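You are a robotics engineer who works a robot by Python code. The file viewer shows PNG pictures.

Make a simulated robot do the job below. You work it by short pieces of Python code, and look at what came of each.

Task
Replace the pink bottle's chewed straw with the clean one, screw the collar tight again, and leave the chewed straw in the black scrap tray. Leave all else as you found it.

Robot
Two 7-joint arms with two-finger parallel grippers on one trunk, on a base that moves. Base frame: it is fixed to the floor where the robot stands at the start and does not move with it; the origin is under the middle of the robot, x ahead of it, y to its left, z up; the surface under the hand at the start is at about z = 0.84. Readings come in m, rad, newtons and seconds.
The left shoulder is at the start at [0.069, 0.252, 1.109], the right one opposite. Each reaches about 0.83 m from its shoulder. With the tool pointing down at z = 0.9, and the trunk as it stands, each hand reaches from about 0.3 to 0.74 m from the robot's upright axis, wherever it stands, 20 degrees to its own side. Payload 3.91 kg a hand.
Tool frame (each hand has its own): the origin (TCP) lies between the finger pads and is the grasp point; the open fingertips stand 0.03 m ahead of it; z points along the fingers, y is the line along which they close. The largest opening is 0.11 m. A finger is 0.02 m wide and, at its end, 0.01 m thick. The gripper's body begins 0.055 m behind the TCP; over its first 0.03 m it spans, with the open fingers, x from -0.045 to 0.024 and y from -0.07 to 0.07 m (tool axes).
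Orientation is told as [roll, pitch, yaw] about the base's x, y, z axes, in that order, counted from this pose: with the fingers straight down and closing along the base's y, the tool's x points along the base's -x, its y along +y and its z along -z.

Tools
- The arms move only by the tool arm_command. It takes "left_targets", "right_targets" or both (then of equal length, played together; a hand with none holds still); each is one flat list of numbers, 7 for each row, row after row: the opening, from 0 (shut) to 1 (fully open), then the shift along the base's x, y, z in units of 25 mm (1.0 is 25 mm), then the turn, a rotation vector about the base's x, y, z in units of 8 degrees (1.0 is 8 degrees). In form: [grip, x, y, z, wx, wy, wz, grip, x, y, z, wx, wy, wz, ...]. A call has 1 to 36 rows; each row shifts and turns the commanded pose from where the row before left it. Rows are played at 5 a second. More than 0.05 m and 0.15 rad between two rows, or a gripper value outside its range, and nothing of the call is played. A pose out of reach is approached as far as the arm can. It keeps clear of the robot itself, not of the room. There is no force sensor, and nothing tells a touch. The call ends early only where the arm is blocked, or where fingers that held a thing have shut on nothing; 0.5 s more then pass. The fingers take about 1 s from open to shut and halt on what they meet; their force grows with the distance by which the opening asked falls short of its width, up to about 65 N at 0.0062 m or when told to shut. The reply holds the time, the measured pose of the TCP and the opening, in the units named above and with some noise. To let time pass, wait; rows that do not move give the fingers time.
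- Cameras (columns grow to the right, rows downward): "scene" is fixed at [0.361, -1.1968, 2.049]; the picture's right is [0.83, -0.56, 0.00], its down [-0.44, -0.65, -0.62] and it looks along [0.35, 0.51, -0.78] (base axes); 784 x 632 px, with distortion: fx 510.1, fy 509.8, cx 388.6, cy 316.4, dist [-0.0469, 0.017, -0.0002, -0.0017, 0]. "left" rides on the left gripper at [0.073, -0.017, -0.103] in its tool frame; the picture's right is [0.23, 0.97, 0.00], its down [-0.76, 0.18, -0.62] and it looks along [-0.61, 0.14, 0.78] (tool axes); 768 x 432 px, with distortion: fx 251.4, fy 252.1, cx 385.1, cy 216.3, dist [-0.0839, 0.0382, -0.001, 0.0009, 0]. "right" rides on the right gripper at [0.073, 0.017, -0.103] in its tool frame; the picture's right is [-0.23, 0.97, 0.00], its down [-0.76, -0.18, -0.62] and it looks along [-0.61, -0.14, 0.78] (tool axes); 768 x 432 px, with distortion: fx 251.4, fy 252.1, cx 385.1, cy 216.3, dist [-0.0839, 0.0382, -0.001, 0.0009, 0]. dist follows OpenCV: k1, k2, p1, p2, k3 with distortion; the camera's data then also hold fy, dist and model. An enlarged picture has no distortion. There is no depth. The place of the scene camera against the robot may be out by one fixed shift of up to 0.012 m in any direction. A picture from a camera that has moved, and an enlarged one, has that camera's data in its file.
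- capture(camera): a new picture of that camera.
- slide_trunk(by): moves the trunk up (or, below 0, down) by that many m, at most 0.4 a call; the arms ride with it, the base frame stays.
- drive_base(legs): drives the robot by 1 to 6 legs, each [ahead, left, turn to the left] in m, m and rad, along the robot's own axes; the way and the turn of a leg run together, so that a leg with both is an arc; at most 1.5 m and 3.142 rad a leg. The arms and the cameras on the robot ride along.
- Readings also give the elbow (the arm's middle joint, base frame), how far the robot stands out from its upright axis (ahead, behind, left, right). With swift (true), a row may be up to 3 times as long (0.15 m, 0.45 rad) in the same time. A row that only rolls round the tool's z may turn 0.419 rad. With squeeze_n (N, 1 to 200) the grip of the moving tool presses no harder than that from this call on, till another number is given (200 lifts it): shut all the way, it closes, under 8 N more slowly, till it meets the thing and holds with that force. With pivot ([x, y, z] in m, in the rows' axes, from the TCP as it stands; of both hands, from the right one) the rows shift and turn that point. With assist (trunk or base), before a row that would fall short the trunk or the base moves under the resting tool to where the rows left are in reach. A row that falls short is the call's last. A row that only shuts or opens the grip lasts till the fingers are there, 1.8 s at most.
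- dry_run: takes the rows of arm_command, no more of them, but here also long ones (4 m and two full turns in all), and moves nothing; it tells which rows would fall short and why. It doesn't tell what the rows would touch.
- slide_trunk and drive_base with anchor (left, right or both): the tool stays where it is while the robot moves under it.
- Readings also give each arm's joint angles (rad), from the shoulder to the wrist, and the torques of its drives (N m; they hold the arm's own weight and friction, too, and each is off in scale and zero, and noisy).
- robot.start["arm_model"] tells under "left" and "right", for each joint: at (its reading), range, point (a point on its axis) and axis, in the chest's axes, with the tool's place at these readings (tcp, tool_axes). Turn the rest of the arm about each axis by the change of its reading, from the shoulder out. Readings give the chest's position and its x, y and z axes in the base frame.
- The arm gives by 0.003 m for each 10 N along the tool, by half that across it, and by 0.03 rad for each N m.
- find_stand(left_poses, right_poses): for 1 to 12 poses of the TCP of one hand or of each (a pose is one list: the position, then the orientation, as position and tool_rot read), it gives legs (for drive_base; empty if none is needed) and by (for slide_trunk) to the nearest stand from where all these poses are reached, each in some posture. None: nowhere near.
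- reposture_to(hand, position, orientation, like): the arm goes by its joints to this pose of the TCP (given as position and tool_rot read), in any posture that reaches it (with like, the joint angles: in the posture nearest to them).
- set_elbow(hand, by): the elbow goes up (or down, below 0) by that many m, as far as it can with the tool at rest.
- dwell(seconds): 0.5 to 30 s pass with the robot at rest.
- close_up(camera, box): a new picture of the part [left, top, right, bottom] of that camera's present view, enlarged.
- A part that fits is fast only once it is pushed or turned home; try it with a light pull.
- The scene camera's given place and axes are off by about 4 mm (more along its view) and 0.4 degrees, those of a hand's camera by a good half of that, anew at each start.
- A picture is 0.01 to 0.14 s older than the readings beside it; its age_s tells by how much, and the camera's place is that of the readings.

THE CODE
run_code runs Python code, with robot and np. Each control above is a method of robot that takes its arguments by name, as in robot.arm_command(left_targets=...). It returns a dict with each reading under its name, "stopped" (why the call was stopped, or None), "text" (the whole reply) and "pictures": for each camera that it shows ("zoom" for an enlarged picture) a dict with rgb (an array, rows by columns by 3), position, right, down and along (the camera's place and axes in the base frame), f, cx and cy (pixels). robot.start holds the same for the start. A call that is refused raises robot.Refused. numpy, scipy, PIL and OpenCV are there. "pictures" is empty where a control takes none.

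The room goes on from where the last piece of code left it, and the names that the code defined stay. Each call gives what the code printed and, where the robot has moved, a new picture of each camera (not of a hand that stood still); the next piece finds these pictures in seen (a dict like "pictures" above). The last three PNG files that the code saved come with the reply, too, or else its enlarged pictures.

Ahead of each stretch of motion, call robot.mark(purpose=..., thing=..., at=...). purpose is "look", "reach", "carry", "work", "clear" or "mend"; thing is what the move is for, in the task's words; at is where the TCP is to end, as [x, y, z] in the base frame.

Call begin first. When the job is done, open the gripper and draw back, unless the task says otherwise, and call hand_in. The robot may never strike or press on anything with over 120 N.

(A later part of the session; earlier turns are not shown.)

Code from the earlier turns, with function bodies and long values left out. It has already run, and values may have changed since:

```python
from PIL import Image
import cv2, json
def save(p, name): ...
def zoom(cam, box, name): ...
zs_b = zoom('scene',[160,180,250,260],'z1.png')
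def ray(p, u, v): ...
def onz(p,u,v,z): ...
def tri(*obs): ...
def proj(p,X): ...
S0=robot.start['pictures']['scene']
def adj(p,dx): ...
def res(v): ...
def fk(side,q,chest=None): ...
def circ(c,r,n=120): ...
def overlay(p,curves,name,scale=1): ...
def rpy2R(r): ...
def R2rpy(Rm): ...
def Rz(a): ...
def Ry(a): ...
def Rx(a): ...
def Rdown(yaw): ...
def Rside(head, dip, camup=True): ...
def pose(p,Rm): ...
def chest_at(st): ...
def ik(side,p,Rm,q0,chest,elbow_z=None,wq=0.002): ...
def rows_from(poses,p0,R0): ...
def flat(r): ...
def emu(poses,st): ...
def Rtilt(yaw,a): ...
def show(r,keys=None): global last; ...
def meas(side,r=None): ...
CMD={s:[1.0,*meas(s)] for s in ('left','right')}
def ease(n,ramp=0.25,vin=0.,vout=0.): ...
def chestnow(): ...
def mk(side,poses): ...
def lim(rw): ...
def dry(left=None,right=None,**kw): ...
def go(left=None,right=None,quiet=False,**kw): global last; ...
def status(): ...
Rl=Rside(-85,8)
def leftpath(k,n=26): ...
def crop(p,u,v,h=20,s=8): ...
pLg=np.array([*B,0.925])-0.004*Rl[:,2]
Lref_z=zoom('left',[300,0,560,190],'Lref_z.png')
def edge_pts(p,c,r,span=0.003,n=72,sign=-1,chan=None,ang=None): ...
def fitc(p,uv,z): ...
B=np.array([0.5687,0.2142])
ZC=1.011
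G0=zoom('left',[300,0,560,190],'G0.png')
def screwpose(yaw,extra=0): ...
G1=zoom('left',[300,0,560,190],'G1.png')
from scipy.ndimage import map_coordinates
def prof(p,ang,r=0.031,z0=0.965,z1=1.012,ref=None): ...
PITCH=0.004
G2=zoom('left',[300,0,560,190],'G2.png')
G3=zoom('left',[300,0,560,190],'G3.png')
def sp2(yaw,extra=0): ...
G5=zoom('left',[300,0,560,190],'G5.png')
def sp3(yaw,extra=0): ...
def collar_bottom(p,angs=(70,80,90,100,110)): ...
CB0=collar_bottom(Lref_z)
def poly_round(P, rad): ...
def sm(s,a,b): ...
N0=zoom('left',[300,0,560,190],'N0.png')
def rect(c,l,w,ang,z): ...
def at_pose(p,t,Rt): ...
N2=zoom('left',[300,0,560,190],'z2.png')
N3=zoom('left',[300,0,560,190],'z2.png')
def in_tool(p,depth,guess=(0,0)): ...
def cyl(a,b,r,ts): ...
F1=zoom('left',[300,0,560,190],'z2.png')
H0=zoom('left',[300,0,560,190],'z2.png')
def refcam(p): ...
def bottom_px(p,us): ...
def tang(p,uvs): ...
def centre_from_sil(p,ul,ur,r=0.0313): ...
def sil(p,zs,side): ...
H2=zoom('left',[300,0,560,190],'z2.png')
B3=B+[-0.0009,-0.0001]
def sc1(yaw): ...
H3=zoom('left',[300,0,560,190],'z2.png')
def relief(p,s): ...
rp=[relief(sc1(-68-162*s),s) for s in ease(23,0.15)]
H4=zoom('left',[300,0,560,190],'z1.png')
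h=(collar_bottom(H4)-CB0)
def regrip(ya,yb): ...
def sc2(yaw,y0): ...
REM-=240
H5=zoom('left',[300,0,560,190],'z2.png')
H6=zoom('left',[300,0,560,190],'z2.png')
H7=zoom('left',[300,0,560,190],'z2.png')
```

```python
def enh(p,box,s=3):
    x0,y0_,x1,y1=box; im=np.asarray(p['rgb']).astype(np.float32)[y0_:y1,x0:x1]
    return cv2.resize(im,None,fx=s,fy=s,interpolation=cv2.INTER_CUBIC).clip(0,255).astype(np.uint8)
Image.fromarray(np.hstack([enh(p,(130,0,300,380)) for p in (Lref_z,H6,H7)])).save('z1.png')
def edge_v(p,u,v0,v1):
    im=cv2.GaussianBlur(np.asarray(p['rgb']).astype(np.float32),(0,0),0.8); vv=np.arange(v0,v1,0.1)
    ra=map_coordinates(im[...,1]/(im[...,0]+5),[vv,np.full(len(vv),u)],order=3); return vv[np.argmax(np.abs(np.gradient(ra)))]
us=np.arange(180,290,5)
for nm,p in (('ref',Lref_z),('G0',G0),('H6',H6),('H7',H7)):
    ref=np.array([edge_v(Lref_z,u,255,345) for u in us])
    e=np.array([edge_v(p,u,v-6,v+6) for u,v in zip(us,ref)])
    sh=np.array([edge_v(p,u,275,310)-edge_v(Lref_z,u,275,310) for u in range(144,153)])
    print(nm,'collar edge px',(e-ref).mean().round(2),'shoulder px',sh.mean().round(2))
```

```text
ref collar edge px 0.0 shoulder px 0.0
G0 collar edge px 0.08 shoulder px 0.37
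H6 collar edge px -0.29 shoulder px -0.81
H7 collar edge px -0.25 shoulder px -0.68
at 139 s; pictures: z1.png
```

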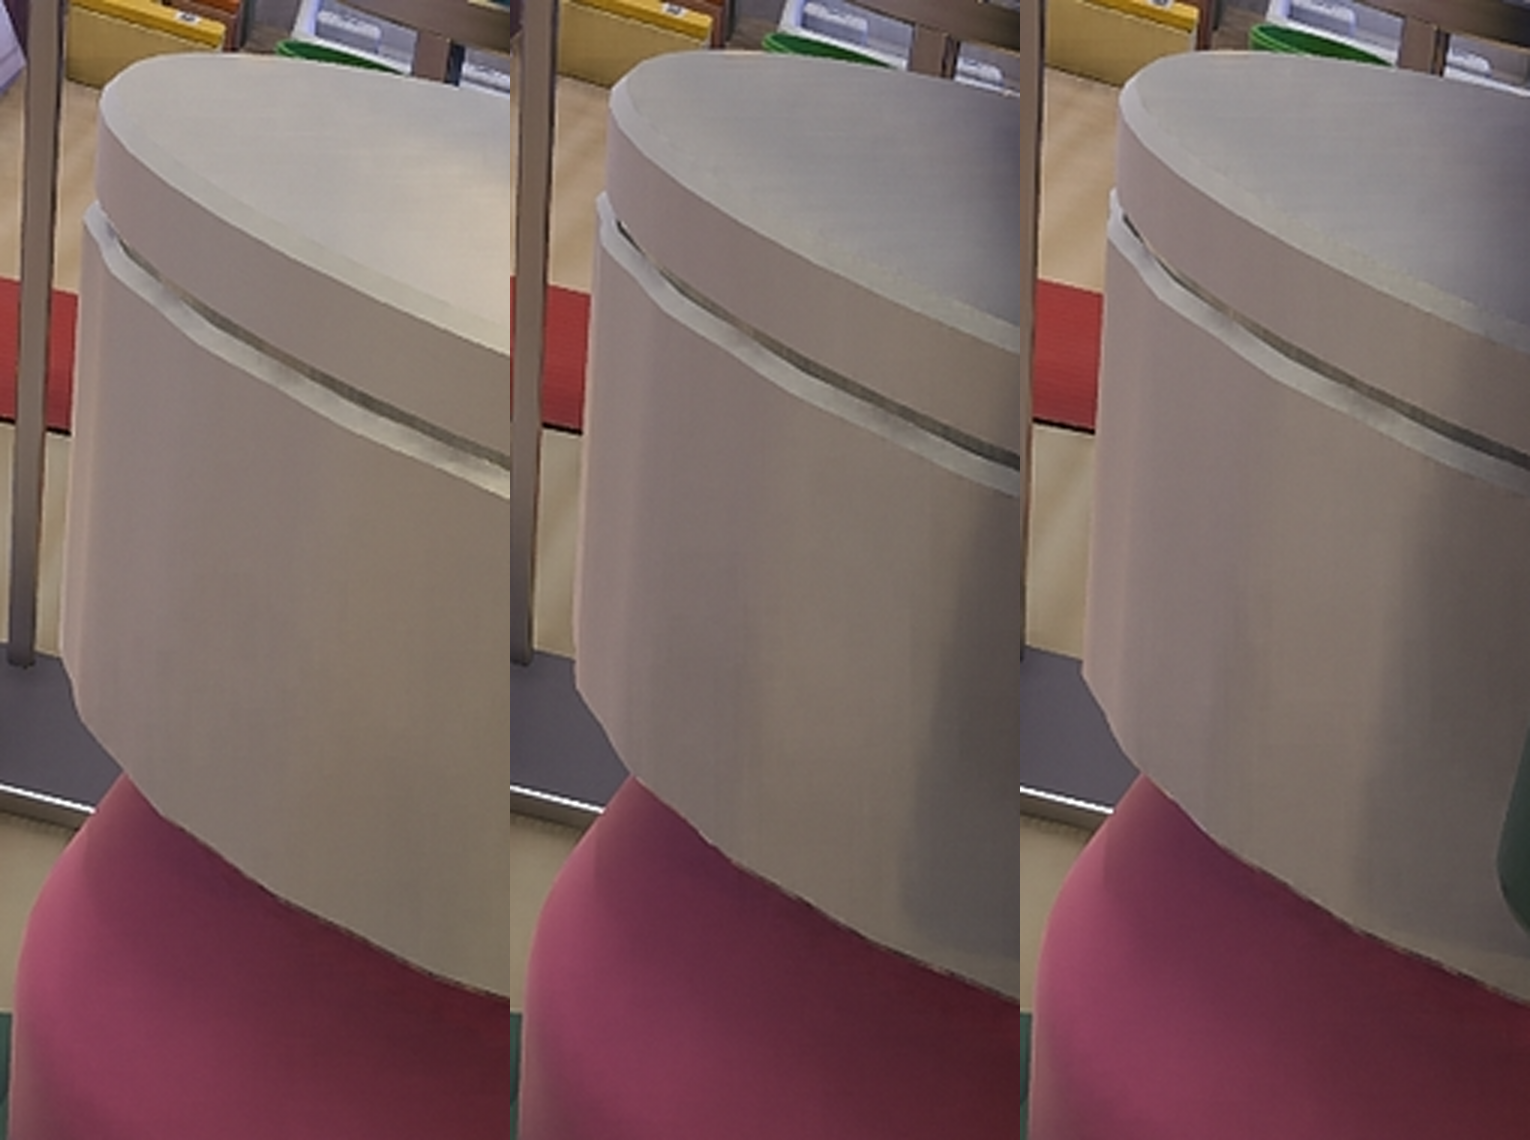

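```python
sb1=zoom('scene',[160,180,250,260],'z3.png')
r=go(right=[sc2(-179.7,0),sc2(-181.5,0)])
H8=zoom('left',[300,0,560,190],'z2.png'); print(collar_bottom(H8)-CB0)
sb2=zoom('scene',[160,180,250,260],'z3.png'); k2=zoom('right',[310,60,460,240],'z3.png')
Image.fromarray(np.hstack([enh(p,(130,0,300,380)) for p in (Lref_z,H7,H8)])).save('z1.png')
Image.fromarray(np.hstack([enh(p,(300,350,470,540)) for p in (zs_b,sb1,sb2)])).save('z2.png')
```

```text
left t 139.5 p [0.5666 0.2178 0.926 ] err [-0.0021 -0.0001  0.0004] roterr [-0.004  0.002 -0.036] w 0.0648
   q [1.283, 0.787, -1.072, 1.974, 2.281, -0.717, 1.885] tau [14.46, 1.84, 7.53, 4.32, 1.08, 0.85, 0.08] elbow [0.3354, 0.6174, 0.9373]
right t 139.5 p [0.5682 0.2145 1.0137] err [0.0004 0.0004 0.0029] roterr [-0.    -0.002  0.041] w 0.0613
   q [2.585, 0.134, -1.826, 1.752, -1.098, 1.326, 1.66] tau [13.39, 3.86, 5.95, -5.01, -0.22, -0.23, 1.39] elbow [0.5717, -0.0907, 1.2624]
   chest [0.2172, 0.12, 1.1186]
[0.     0.     0.0002 0.     0.    ]
at 139 s; pictures: scene, z3.png, z1.png, z2.png
```

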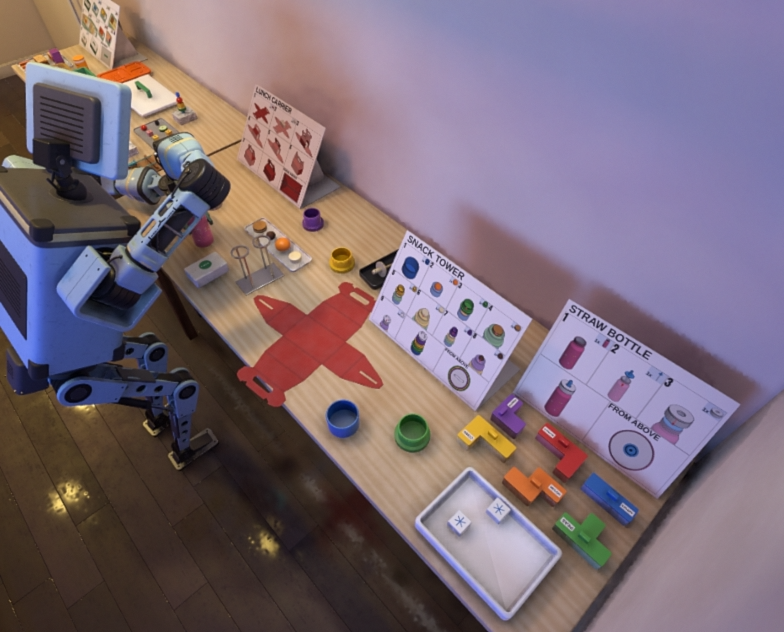

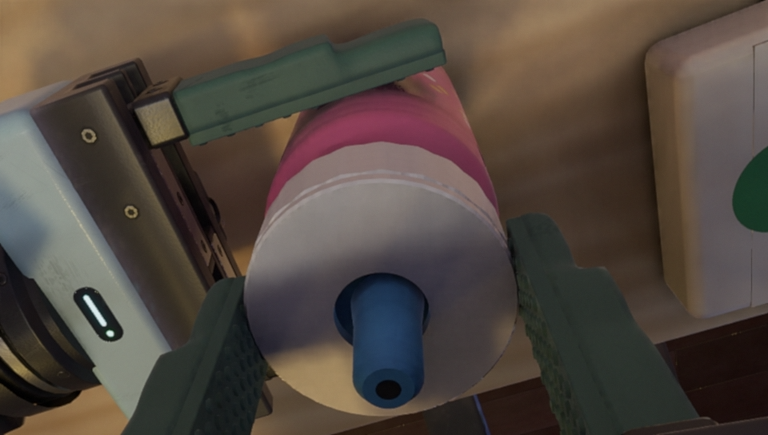

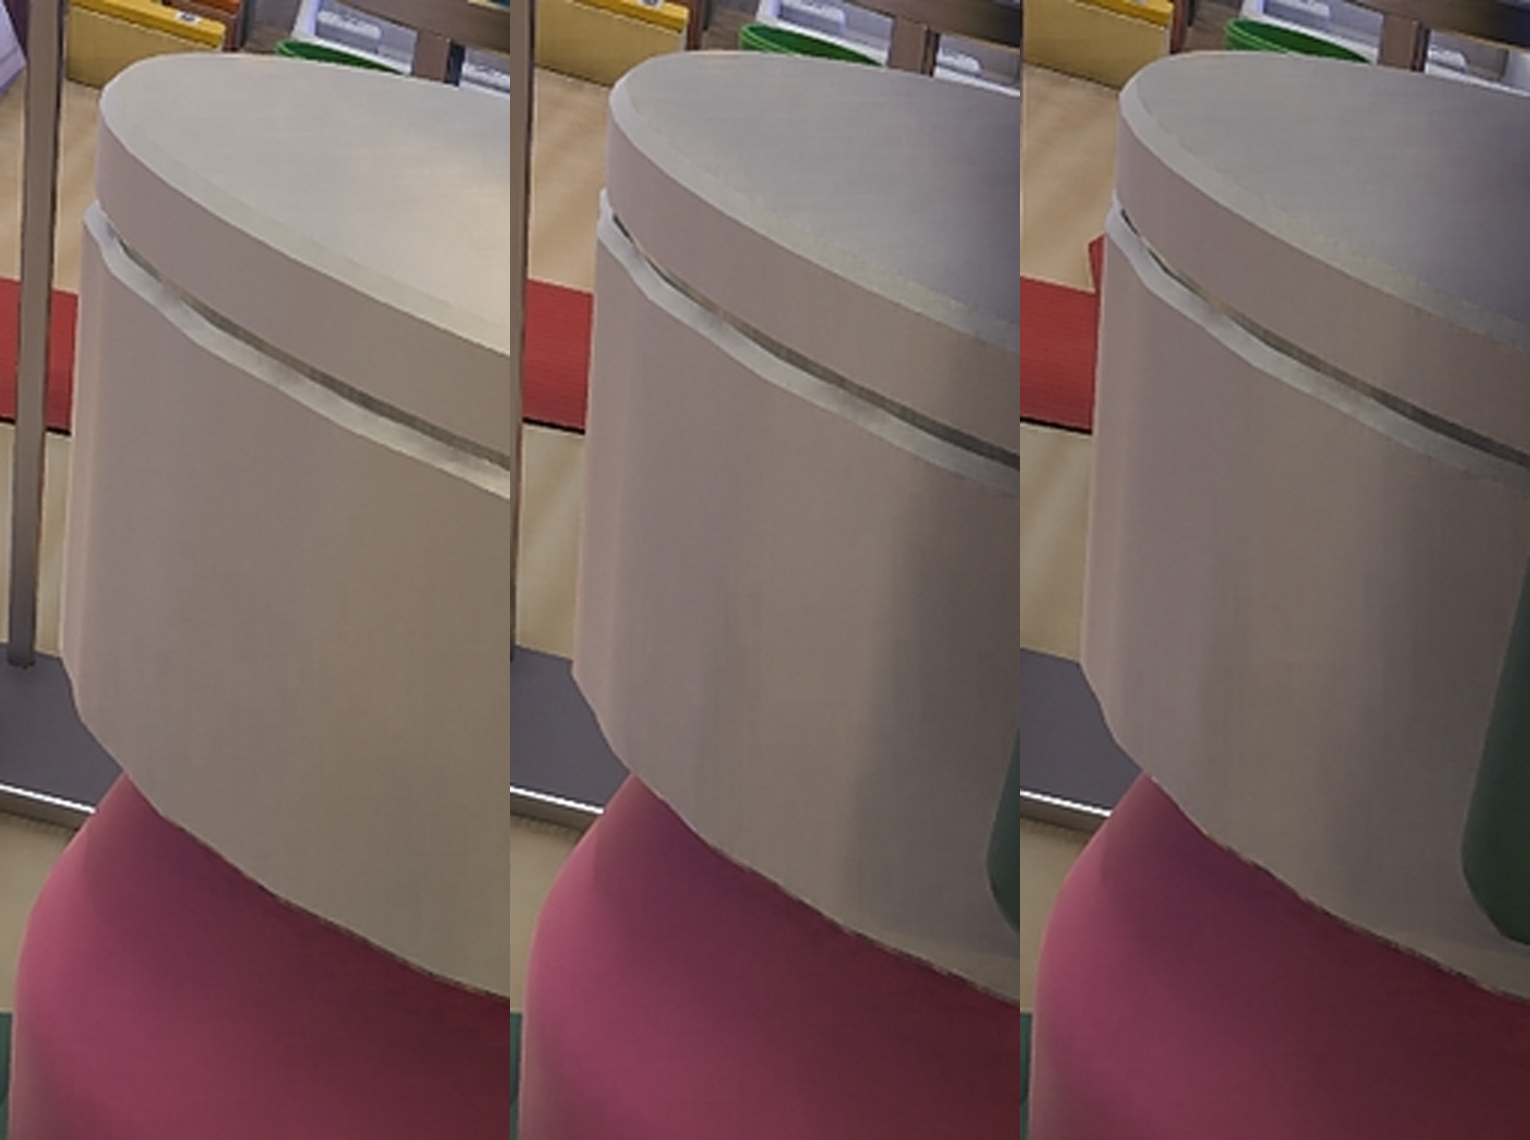

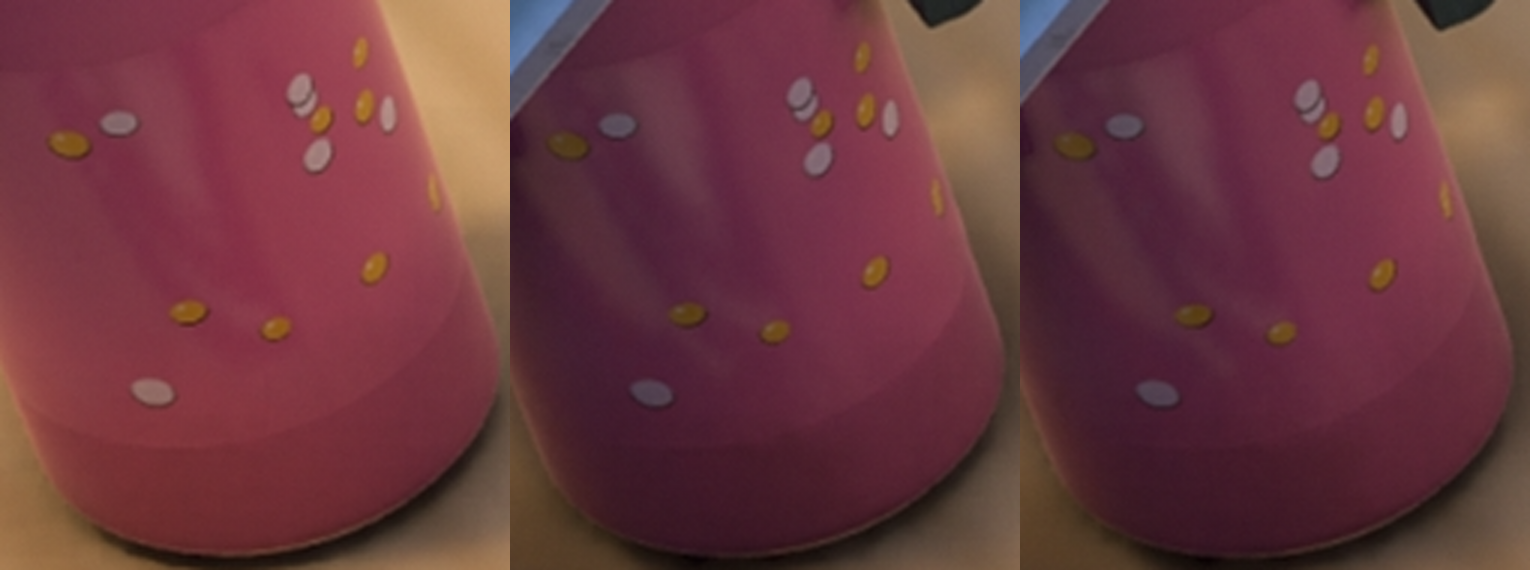

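```python
def bottom_profile(p,dz):
    q=refcam(p); im=cv2.GaussianBlur(np.asarray(p['rgb']).astype(np.float32),(0,0),0.7); ra=im[...,1]/(im[...,0]+5)
    angs=np.arange(58,138,0.5); out=[]
    zz=0.9774+dz+np.arange(-0.001,0.001,0.00001)
    for a in angs:
        t=np.deg2rad(a); uv=proj(q,np.c_[np.full(len(zz),B[0]+0.031*np.cos(t)),np.full(len(zz),B[1]+0.031*np.sin(t)),zz])
        v=map_coordinates(ra,[uv[:,1],uv[:,0]],order=3); g=np.gradient(v); out.append(zz[np.argmax(g)])
    return angs,np.array(out)
for nm,p,ang in (('ref',Lref_z,0),('G0',G0,0),('G1',G1,120),('G2',G2,328),('G3',G3,328),('G5',G5,660),('H3',H3,598),('H4',H4,436),('H5',H5,196),('H6',H6,22),('H7',H7,18),('H8',H8,14.5)):
    a,z=bottom_profile(p,PITCH*ang/360); zr=z-np.polyval(np.polyfit(a,z,2),a); res_=[]
    for N in (16,20,24,28):
        c=(zr*np.exp(-1j*N*np.deg2rad(a))).mean()*2; per=360/N
        res_.append((N,round(abs(c)*1e6),round(float((-np.rad2deg(np.angle(c))/N-ang)%per),1)))
    print(nm,round((z.mean()-0.9774)*1000,3),round((z.mean()-0.9774-PITCH*ang/360)*1000,3),res_)
```

```text
ref -0.029 -0.029 [(16, 37, 0.8), (20, 49, 12.2), (24, 117, 7.8), (28, 45, 9.6)]
G0 -0.037 -0.037 [(16, 30, 1.0), (20, 23, 11.3), (24, 115, 7.9), (28, 41, 10.2)]
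G1 1.252 -0.081 [(16, 2, 15.6), (20, 32, 13.1), (24, 66, 7.9), (28, 19, 8.4)]
G2 3.579 -0.066 [(16, 19, 9.0), (20, 20, 2.7), (24, 80, 8.1), (28, 20, 9.1)]
G3 3.54 -0.105 [(16, 37, 6.7), (20, 25, 2.2), (24, 101, 7.7), (28, 31, 11.4)]
G5 7.289 -0.044 [(16, 47, 11.2), (20, 27, 13.4), (24, 92, 9.6), (28, 37, 7.2)]
H3 6.583 -0.061 [(16, 13, 5.4), (20, 32, 2.5), (24, 53, 9.8), (28, 14, 8.2)]
H4 4.75 -0.094 [(16, 11, 9.6), (20, 19, 5.1), (24, 67, 9.3), (28, 6, 0.9)]
H5 1.93 -0.247 [(16, 15, 9.1), (20, 23, 17.1), (24, 45, 8.1), (28, 31, 4.5)]
H6 -0.009 -0.253 [(16, 36, 6.0), (20, 35, 11.4), (24, 116, 11.0), (28, 46, 11.8)]
H7 -0.037 -0.237 [(16, 26, 11.3), (20, 27, 16.9), (24, 83, 12.2), (28, 21, 6.2)]
H8 0.009 -0.152 [(16, 18, 7.9), (20, 28, 0.8), (24, 71, 13.1), (28, 18, 9.6)]
at 139 s; pictures: none, as the robot has not moved
```

```python
def edge_u(p,v,u0,u1,mode):
    im=cv2.GaussianBlur(np.asarray(p['rgb']).astype(np.float32),(0,0),0.8); uu=np.arange(u0,u1,0.05)
    ch_=[map_coordinates(im[...,j],[np.full(len(uu),v),uu],order=3) for j in range(3)]
    g=np.sqrt(sum(np.gradient(c)**2 for c in ch_)); i=np.argmax(g); w=np.clip(g-0.5*g[i],0,None)*(np.abs(uu-uu[i])<2.5)
    return (w*uu).sum()/w.sum()
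pics=dict(ref=Lref_z,G0=G0,G1=G1,G3=G3,G5=G5,N0=N0,N2=N2,N3=N3,F1=F1,H0=H0,H2=H2,H3=H3,H4=H4,H5=H5,H6=H6,H7=H7,H8=H8)
def feats(p):
    sh=np.mean([edge_u(p,v,169-(v-262)*0.72-7,169-(v-262)*0.72+7,0) for v in (278,281,284,287,290)])
    le=np.mean([edge_u(p,v,128,141,0) for v in (320,324,328,332)])
    ri=np.mean([edge_u(p,v,466,479,0) for v in (366,370,374,378,382)])
    sl_=np.mean([edge_u(p,v,344,360,0) for v in (2,4,6,8)]); sr=np.mean([edge_u(p,v,464,481,0) for v in (2,4,6,8)])
    return np.array([sh,le,ri,sh-le,sl_,sr,sr-sl_])
f0=feats(Lref_z); print(f0)
for k,p in pics.items(): print(k,(feats(p)-f0).round(2))
print(Lref_z['f'], proj(refcam(Lref_z),[[B[0]+0.03,B[1]+0.012,0.965],[B[0]+0.03,B[1]+0.012,0.966]]))
# disc height, chewed against clean
for nm,p in (('N0',N0),('N2',N2),('N3',N3),('F1',F1)):
    im=cv2.GaussianBlur(np.asarray(p['rgb']).astype(np.float32),(0,0),0.8); out=[]
    for u,v0 in ((240,60),(250,61),(470,124),(490,134),(510,147),(350,169),(400,181)):
        vv=np.arange(v0-6,v0+6,0.05); g=np.sqrt(sum(np.gradient(map_coordinates(im[...,j],[vv,np.full(len(vv),u)],order=3))**2 for j in range(3))); out.append(vv[np.argmax(g)])
    print(nm,np.round(out,2))
```

```text
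[150.3056 135.2839 472.9211  15.0217 356.0531 475.7149 119.6618]
ref [0. 0. 0. 0. 0. 0. 0.]
G0 [ 0.22  0.02  0.02  0.21 -0.82 -0.1   0.72]
G1 [-0.05 -0.02 -0.01 -0.03 -0.98 -0.17  0.81]
G3 [ 0.07  0.01 -0.06  0.06 -1.27 -0.48  0.79]
G5 [ 0.16  0.02 -0.02  0.14 -6.12 -0.59  5.53]
N0 [-1.23 -0.66  0.07 -0.57 -1.59 -2.31 -0.72]
N2 [ 0.09 -1.31  0.02  1.39 -5.77 -5.11  0.66]
N3 [-0.13 -1.39  0.05  1.26 -5.3  -5.25  0.04]
F1 [ 0.08 -0.    0.05  0.09 -5.4  -5.37  0.03]
H0 [ 0.14 -0.04  0.04  0.18 -5.12 -1.68  3.44]
H2 [-0.   -0.04  0.06  0.04 -1.83 -0.63  1.2 ]
H3 [ 0.14  0.3   0.15 -0.17 -3.09 -4.44 -1.35]
H4 [-0.    0.24  0.12 -0.24 -2.94 -4.38 -1.44]
H5 [ 1.6   0.16  0.13  1.44 -2.83 -3.88 -1.05]
H6 [ 1.62  0.24  0.12  1.39 -3.46 -3.2   0.26]
H7 [ 1.58  0.1   0.12  1.48 -3.51 -3.83 -0.32]
H8 [ -0.43   0.03   0.09  -0.47 -10.07  -2.36   7.71]
549.4 [[141.067  302.3912]
 [141.3195 296.8744]]
N0 [ 59.45  59.75 122.7  132.8  144.3  174.25 175.  ]
N2 [ 54.25  56.9  122.5  132.55 144.4  163.4  175.  ]
N3 [ 58.75  59.55 123.5  133.45 145.25 170.95 175.35]
F1 [ 54.15  56.85 123.55 133.55 145.4  173.4  175.3 ]
at 139 s; pictures: none, as the robot has not moved
```

```python
def alpha_edge(p,v,uc,sgn):
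    # sub-pixel edge by unmixing pink from the local background (linear light)
    im=(np.asarray(p['rgb']).astype(np.float64)/255)**2.2; row=im[v]; u=int(round(uc))
    fg=row[u+sgn*5]*0.5+row[u+sgn*4]*0.5; bg=row[u-sgn*5]*0.5+row[u-sgn*4]*0.5
    k=lambda c: c[...,0]-c[...,1]*bg[0]/bg[1]
    a=k(row[u-3:u+4])/k(fg)
    return u+sgn*(3.5-a.sum())
def trace(p,vs,u0,u1,sgn):
    im=cv2.GaussianBlur(np.asarray(p['rgb']).astype(np.float32),(0,0),0.8); ra=im[...,1]/(im[...,0]+5); out=[]
    for v in vs:
        uc=u0+np.argmax(-sgn*np.gradient(ra[v,u0:u1])); out.append(alpha_edge(p,v,uc,sgn))
    return np.array(out)
vsl=np.arange(266,335); vsr=np.arange(362,420)
tl0=trace(Lref_z,vsl,126,175,1); tr0=trace(Lref_z,vsr,455,482,-1)
slope=np.gradient(cv2.GaussianBlur(tl0[:,None],(0,0),2)[:,0])
print(tl0[::4].round(1))
for k,p in pics.items():
    d=trace(p,vsl,126,175,1)-tl0; dr=trace(p,vsr,455,482,-1)-tr0
    s=np.median(d[12:26]); v_=np.median(d[52:]); 
    print(k,'slanted',round(s,2),'upper',round(np.median(d[:8]),2),'vertical',round(v_,2),'right',round(np.median(dr),2),'bottle dz mm',round(-(s-v_)/(abs(slope[12:26].mean()-slope[52:].mean())*5.5),3))
Image.fromarray(np.hstack([enh(p,(120,230,200,350),4) for p in (Lref_z,H4,H5,H8)])).save('z1.png')
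```

```text
[163.5 160.6 157.4 154.5 151.5 148.8 146.2 144.2 142.2 140.6 138.8 137.5
 136.8 135.9 135.4 134.8 134.3 134. ]
ref slanted 0.0 upper 0.0 vertical 0.0 right 0.0 bottle dz mm -0.0
G0 slanted -0.09 upper -0.1 vertical -0.54 right -0.16 bottle dz mm -0.147
G1 slanted -0.1 upper 0.11 vertical -0.11 right 0.28 bottle dz mm -0.004
G3 slanted -0.13 upper -0.13 vertical -0.48 right -0.16 bottle dz mm -0.115
G5 slanted 0.05 upper 0.13 vertical -0.25 right -0.04 bottle dz mm -0.1
N0 slanted -0.09 upper 0.21 vertical 0.32 right -0.17 bottle dz mm 0.135
N2 slanted -0.2 upper -0.15 vertical -0.45 right -0.14 bottle dz mm -0.08
N3 slanted -0.13 upper 0.06 vertical 0.21 right -0.12 bottle dz mm 0.11
F1 slanted -0.08 upper 0.0 vertical -0.2 right -0.11 bottle dz mm -0.04
H0 slanted -0.16 upper -0.27 vertical -0.33 right -0.15 bottle dz mm -0.056
H2 slanted -0.22 upper -0.15 vertical -0.27 right -0.08 bottle dz mm -0.018
H3 slanted -0.41 upper -0.35 vertical -0.35 right -0.19 bottle dz mm 0.021
H4 slanted -0.29 upper -0.41 vertical -0.13 right -0.19 bottle dz mm 0.052
H5 slanted -0.44 upper -0.36 vertical -0.18 right -0.1 bottle dz mm 0.086
H6 slanted -0.36 upper -0.42 vertical 0.01 right 0.03 bottle dz mm 0.123
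H7 slanted -0.37 upper -0.34 vertical 0.06 right 0.02 bottle dz mm 0.14
H8 slanted -0.43 upper -0.35 vertical 0.06 right -0.01 bottle dz mm 0.162
at 139 s; pictures: z1.png
```

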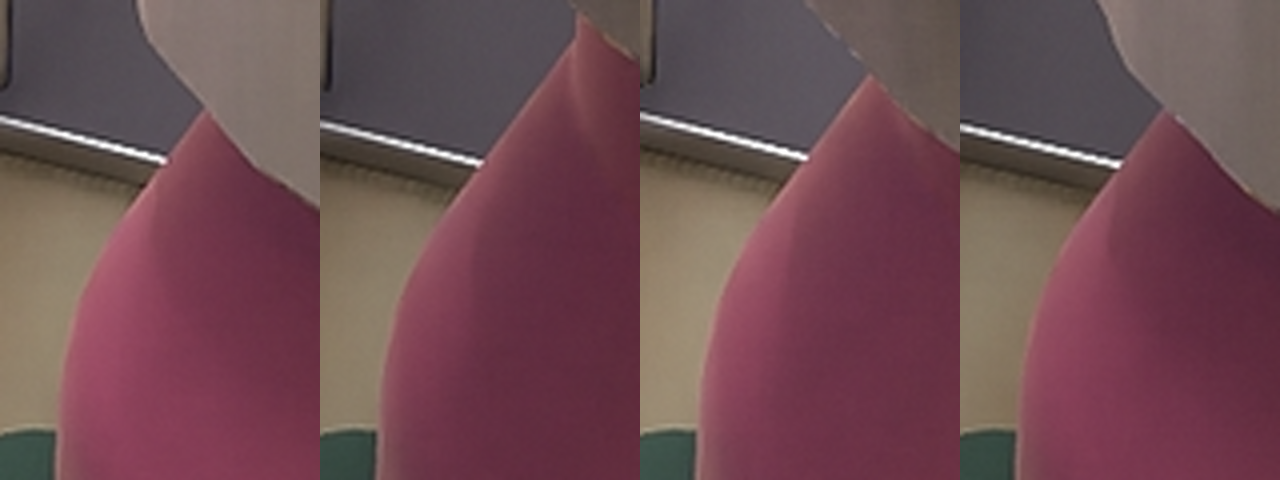

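```python
pz=CMD['right'][1].copy()
robot.mark(purpose='clear',thing='collar',at=[0.58,0.10,1.13])
r=go(right=[(0,pz,Rdown(-179.5)),(0,pz,Rdown(-177.5)),(0.5,pz,Rdown(-177.2)),(0.53,pz,Rdown(-177.2)),(0.56,pz,Rdown(-177.2)),(0.75,pz,Rdown(-177.2))])
H9=zoom('left',[300,0,560,190],'z2.png')
for nm,p,ang in (('ref',Lref_z,0),('H6',H6,0),('H7',H7,0),('H8',H8,0),('H9',H9,0)):
    a,z=bottom_profile(p,0); zr=z-np.polyval(np.polyfit(a,z,2),a); c=(zr*np.exp(-1j*24*np.deg2rad(a))).mean()*2
    print(nm,round((z.mean()-0.9774)*1000,3),round(abs(c)*1e6),round(float((-np.rad2deg(np.angle(c))/24-7.8)%15),1))
```

```text
left t 141.4 p [0.567  0.2174 0.9259] err [-0.0017 -0.0005  0.0003] roterr [-0.004  0.    -0.003] w 0.0648
   q [1.279, 0.799, -1.079, 1.998, 2.26, -0.667, 1.906] tau [14.44, 2.87, 7.06, 3.32, 0.67, 0.25, 0.05] elbow [0.3317, 0.6197, 0.9384]
right t 141.4 p [0.5687 0.2137 1.0125] err [ 0.0009 -0.0004  0.0017] roterr [ 0.001 -0.003 -0.006] w 0.0826
   q [2.58, 0.138, -1.82, 1.754, -1.105, 1.332, 1.632] tau [14.01, 3.27, 7.24, -3.28, -0.04, -0.04, 0.04] elbow [0.5723, -0.0886, 1.2614]
   chest [0.2172, 0.1199, 1.1186]
ref -0.029 117 15.0
H6 -0.018 113 10.5
H7 -0.039 81 7.4
H8 0.007 70 4.8
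H9 0.09 52 0.9
at 141 s; pictures: scene, right, z2.png
```

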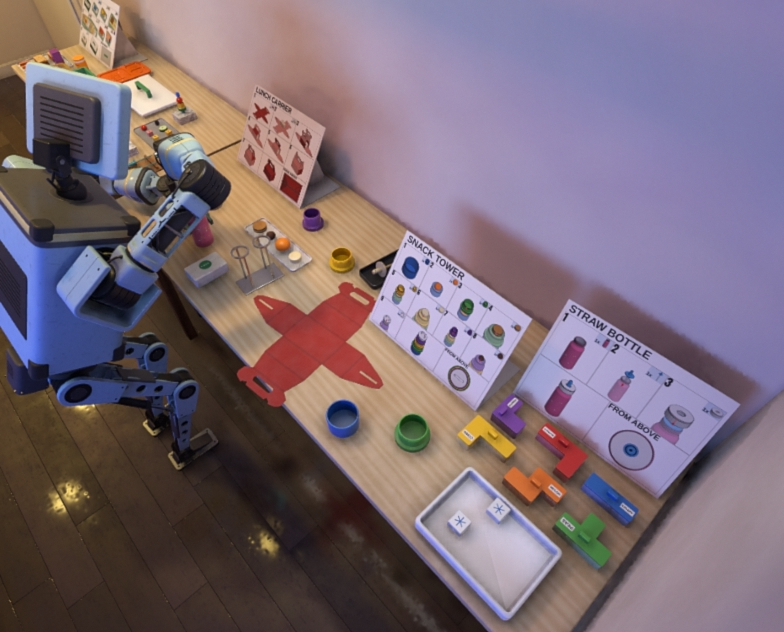

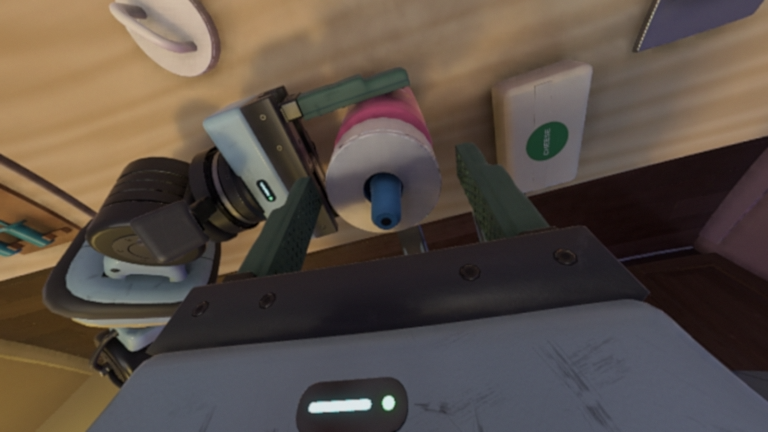

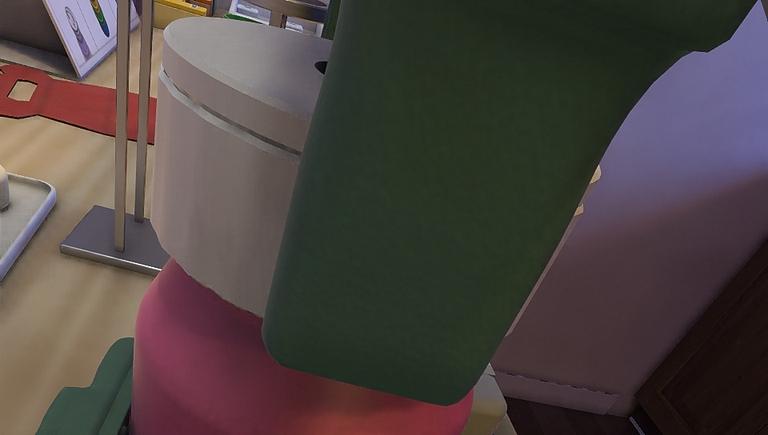

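```python
Image.fromarray(np.hstack([enh(p,(130,0,300,380)) for p in (Lref_z,H8,H9)])).save('z1.png')
def vedge(p,u,v0,hw=4):
    im=cv2.GaussianBlur(np.asarray(p['rgb']).astype(np.float32),(0,0),0.8); vv=np.arange(v0-hw,v0+hw,0.05)
    ra=map_coordinates(im[...,1]/(im[...,0]+5),[vv,np.full(len(vv),u)],order=3); return vv[np.argmax(-np.gradient(ra))]
us=np.arange(180,256,2); ref=np.array([edge_v(Lref_z,u,255,330) for u in us]); ref=np.array([vedge(Lref_z,u,v) for u,v in zip(us,ref)])
def groove(p,u,v0):
    im=cv2.GaussianBlur(np.asarray(p['rgb']).astype(np.float32).mean(2),(0,0),0.8); vv=np.arange(v0-6,v0+6,0.05)
    return vv[np.argmin(np.gradient(map_coordinates(im,[vv,np.full(len(vv),u)],order=3)))]
ug=np.arange(215,292,2); vg=np.interp(ug,[215,292],[113,149]); gref=np.array([groove(Lref_z,u,v) for u,v in zip(ug,vg)])
for nm,p in (('G0',G0),('H6',H6),('H7',H7),('H8',H8),('H9',H9)):
    e=np.array([vedge(p,u,v) for u,v in zip(us,ref)]); g=np.array([groove(p,u,v) for u,v in zip(ug,vg)])
    d=trace(p,vsl,126,175,1)-tl0
    print(nm,'bottom px',(e-ref).mean().round(2),'groove px',np.median(g-gref).round(2),'shoulder',np.median(d[:26]).round(2))
k3=zoom('right',[310,60,460,240],'z2.png')
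Image.fromarray(np.hstack([enh(p,(230,110,530,430),2.5) for p in (k2,k3)])).save('z2.png')
```

```text
G0 bottom px 0.07 groove px 0.05 shoulder -0.09
H6 bottom px -0.14 groove px -0.35 shoulder -0.39
H7 bottom px -0.04 groove px -0.3 shoulder -0.36
H8 bottom px -0.15 groove px -0.5 shoulder -0.41
H9 bottom px -0.37 groove px -0.75 shoulder -0.36
at 141 s; pictures: z1.png, z2.png
```

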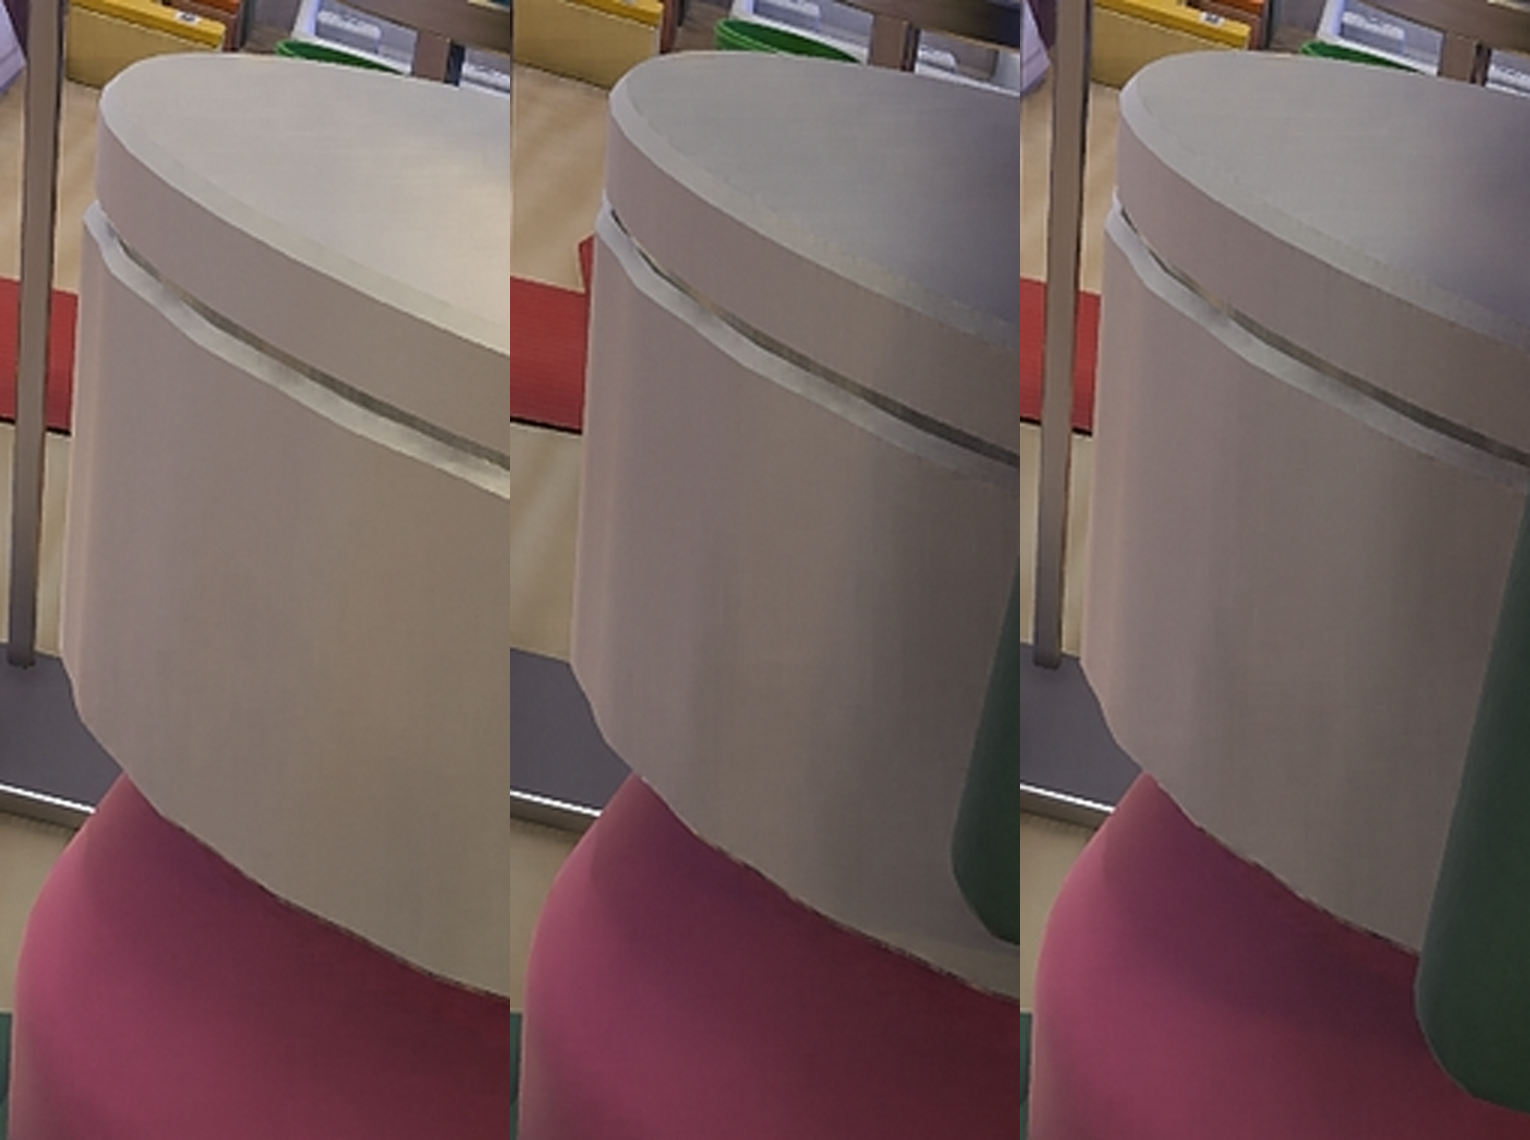

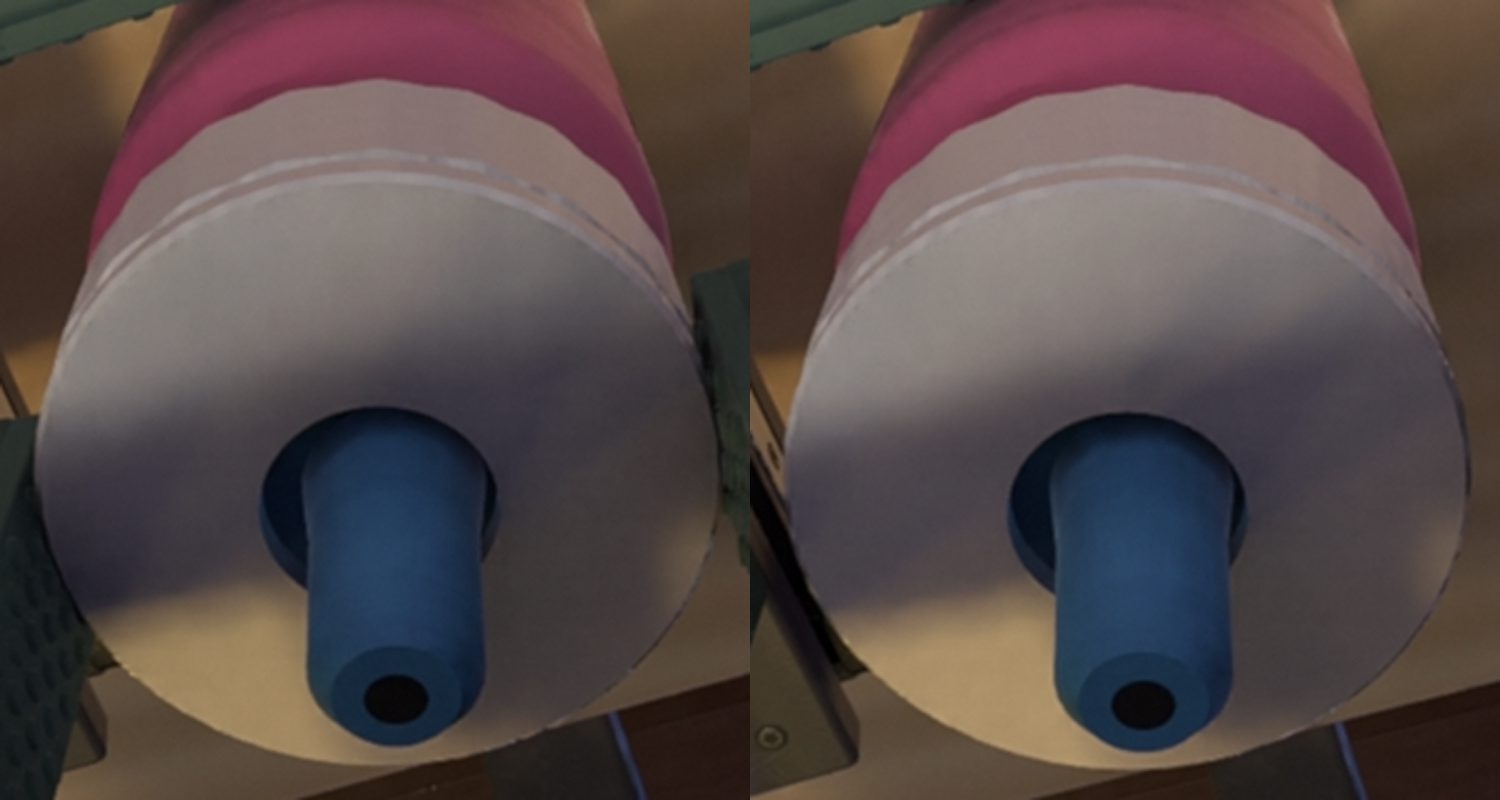

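```python
pa=CMD['right'][1].copy(); pRend=np.array([0.58,0.09,1.13])
f,mk_,Lp=poly_round([pa,[pa[0],pa[1],1.115],pRend],[0.04])
n=16
rp=[(0.75+0.25*sm(s,0.2,0.8),f(s),Rdown(-177.2)) for s in ease(n,0.35)]
pLend=pLg-0.11*Rl[:,2]+[0,0,0.015]
lp=[(g,pLg,Rl) for g in (0.55,0.6,0.68,0.8,0.9)]+[(1,pLg+(pLend-pLg)*s,Rl) for s in ease(n-5,0.35)]
txt=robot.dry_run(right_targets=flat(mk('right',rp)),left_targets=flat(mk('left',lp)))['text']; print(txt)
assert txt=='every row is in reach'
robot.mark(purpose='clear',thing='pink bottle',at=[float(x) for x in pLend])
r=go(left=lp,right=rp)
zoom('left',[290,0,490,245],'z1.png'); zoom('scene',[165,175,430,320],'z2.png')
Sn=robot.capture(camera='scene')['pictures']['scene']
d=np.abs(Sn['rgb'].astype(float)-S0['rgb']).max(2); Image.fromarray((d*3).clip(0,255).astype(np.uint8)).save('z3.png')
```

```text
every row is in reach
left t 145.0 p [0.5584 0.3267 0.9564] err [-0.0008  0.0002  0.0005] roterr [-0.004  0.    -0.   ] w 0.1097
   q [1.213, 1.04, -0.895, 1.976, 2.515, -0.901, 1.749] tau [12.62, 5.79, 6.83, 2.28, 0.78, 0.05, -0.02] elbow [0.2759, 0.6643, 0.9783]
right t 145.0 p [0.5804 0.0904 1.1325] err [0.0004 0.0004 0.0025] roterr [ 0.002 -0.001  0.004] w 0.1096
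   q [2.698, 0.508, -1.634, 1.874, -0.984, 1.639, 1.496] tau [12.62, 1.02, 7.2, -3.94, -0.07, -0.03, 0.09] elbow [0.5471, -0.2163, 1.2815]
   chest [0.2171, 0.12, 1.1187]
at 145 s; pictures: scene, right, left, z1.png, z2.png, z3.png
```

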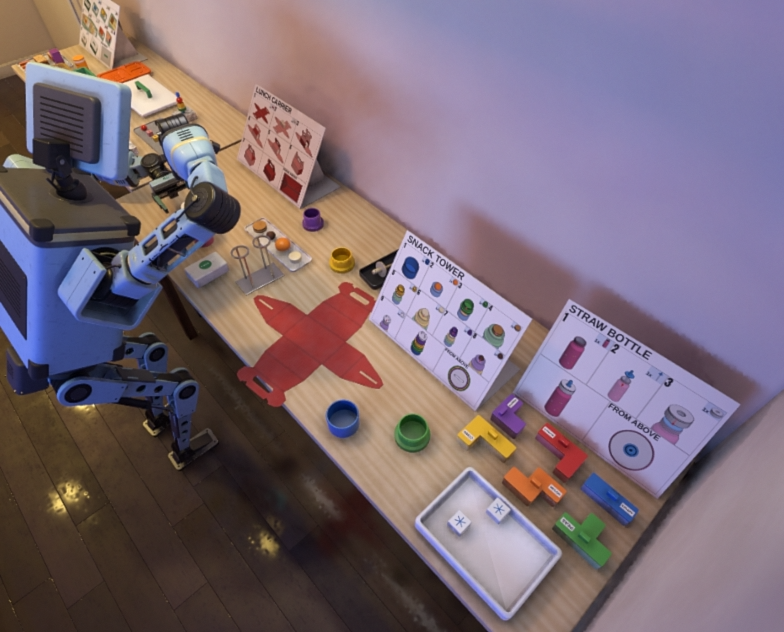

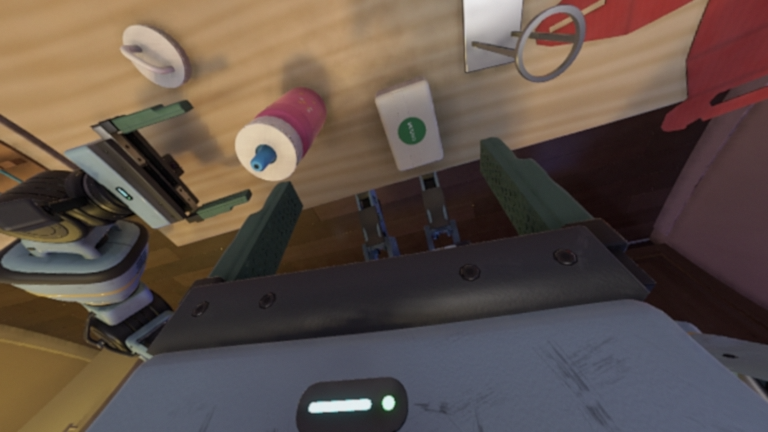

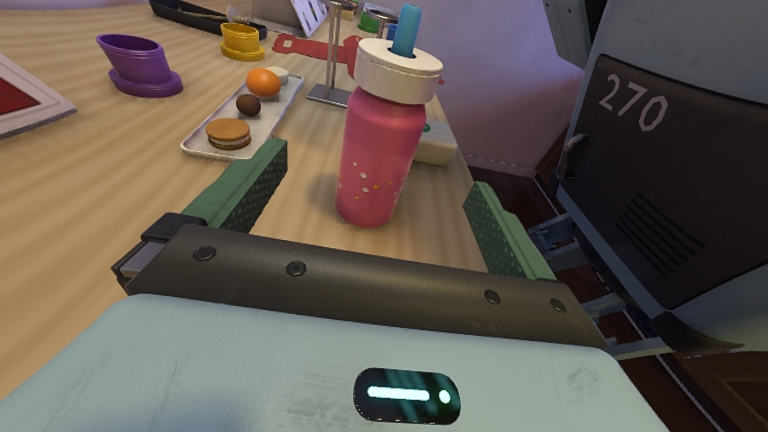

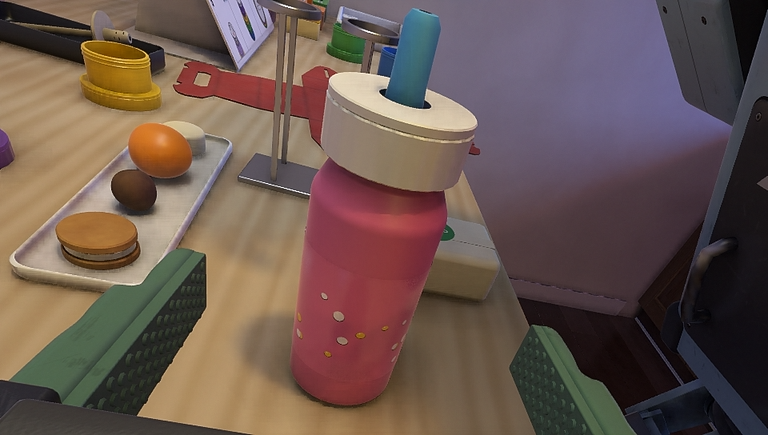

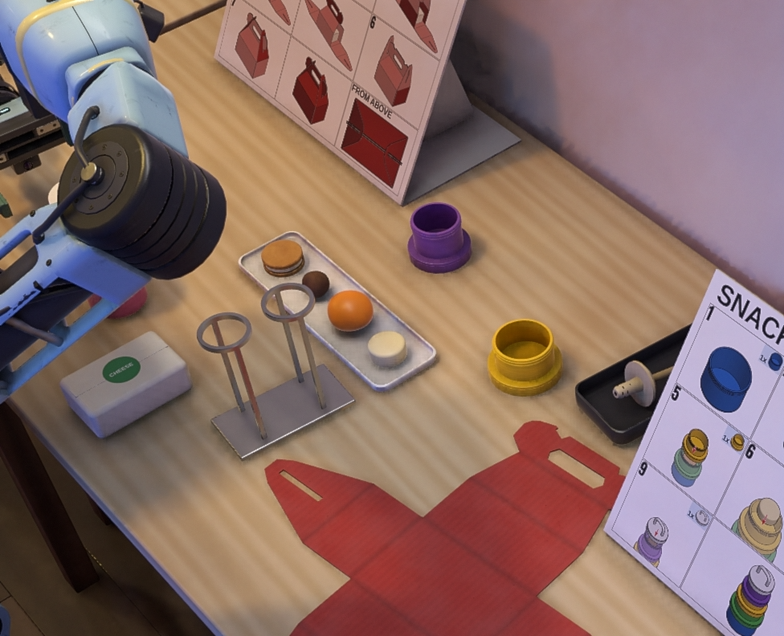

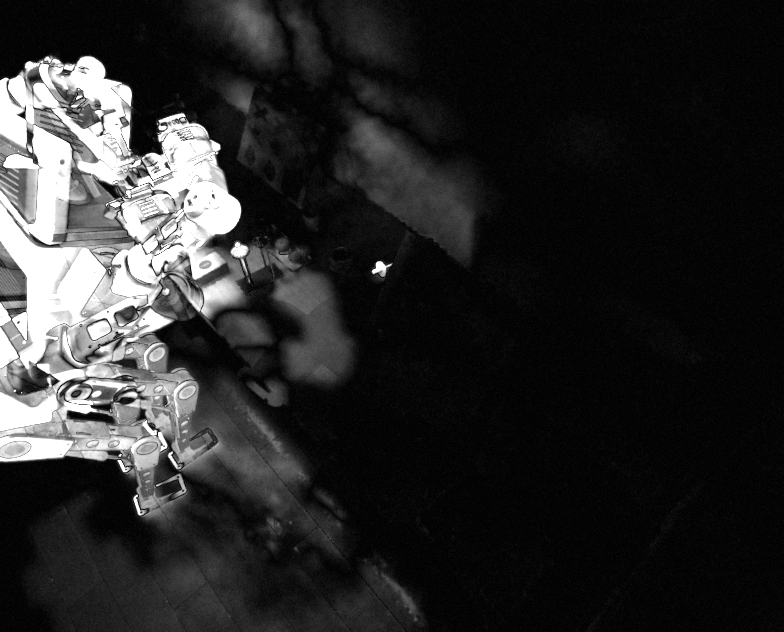

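Request:
hand_in()

```text
Handed in.
```

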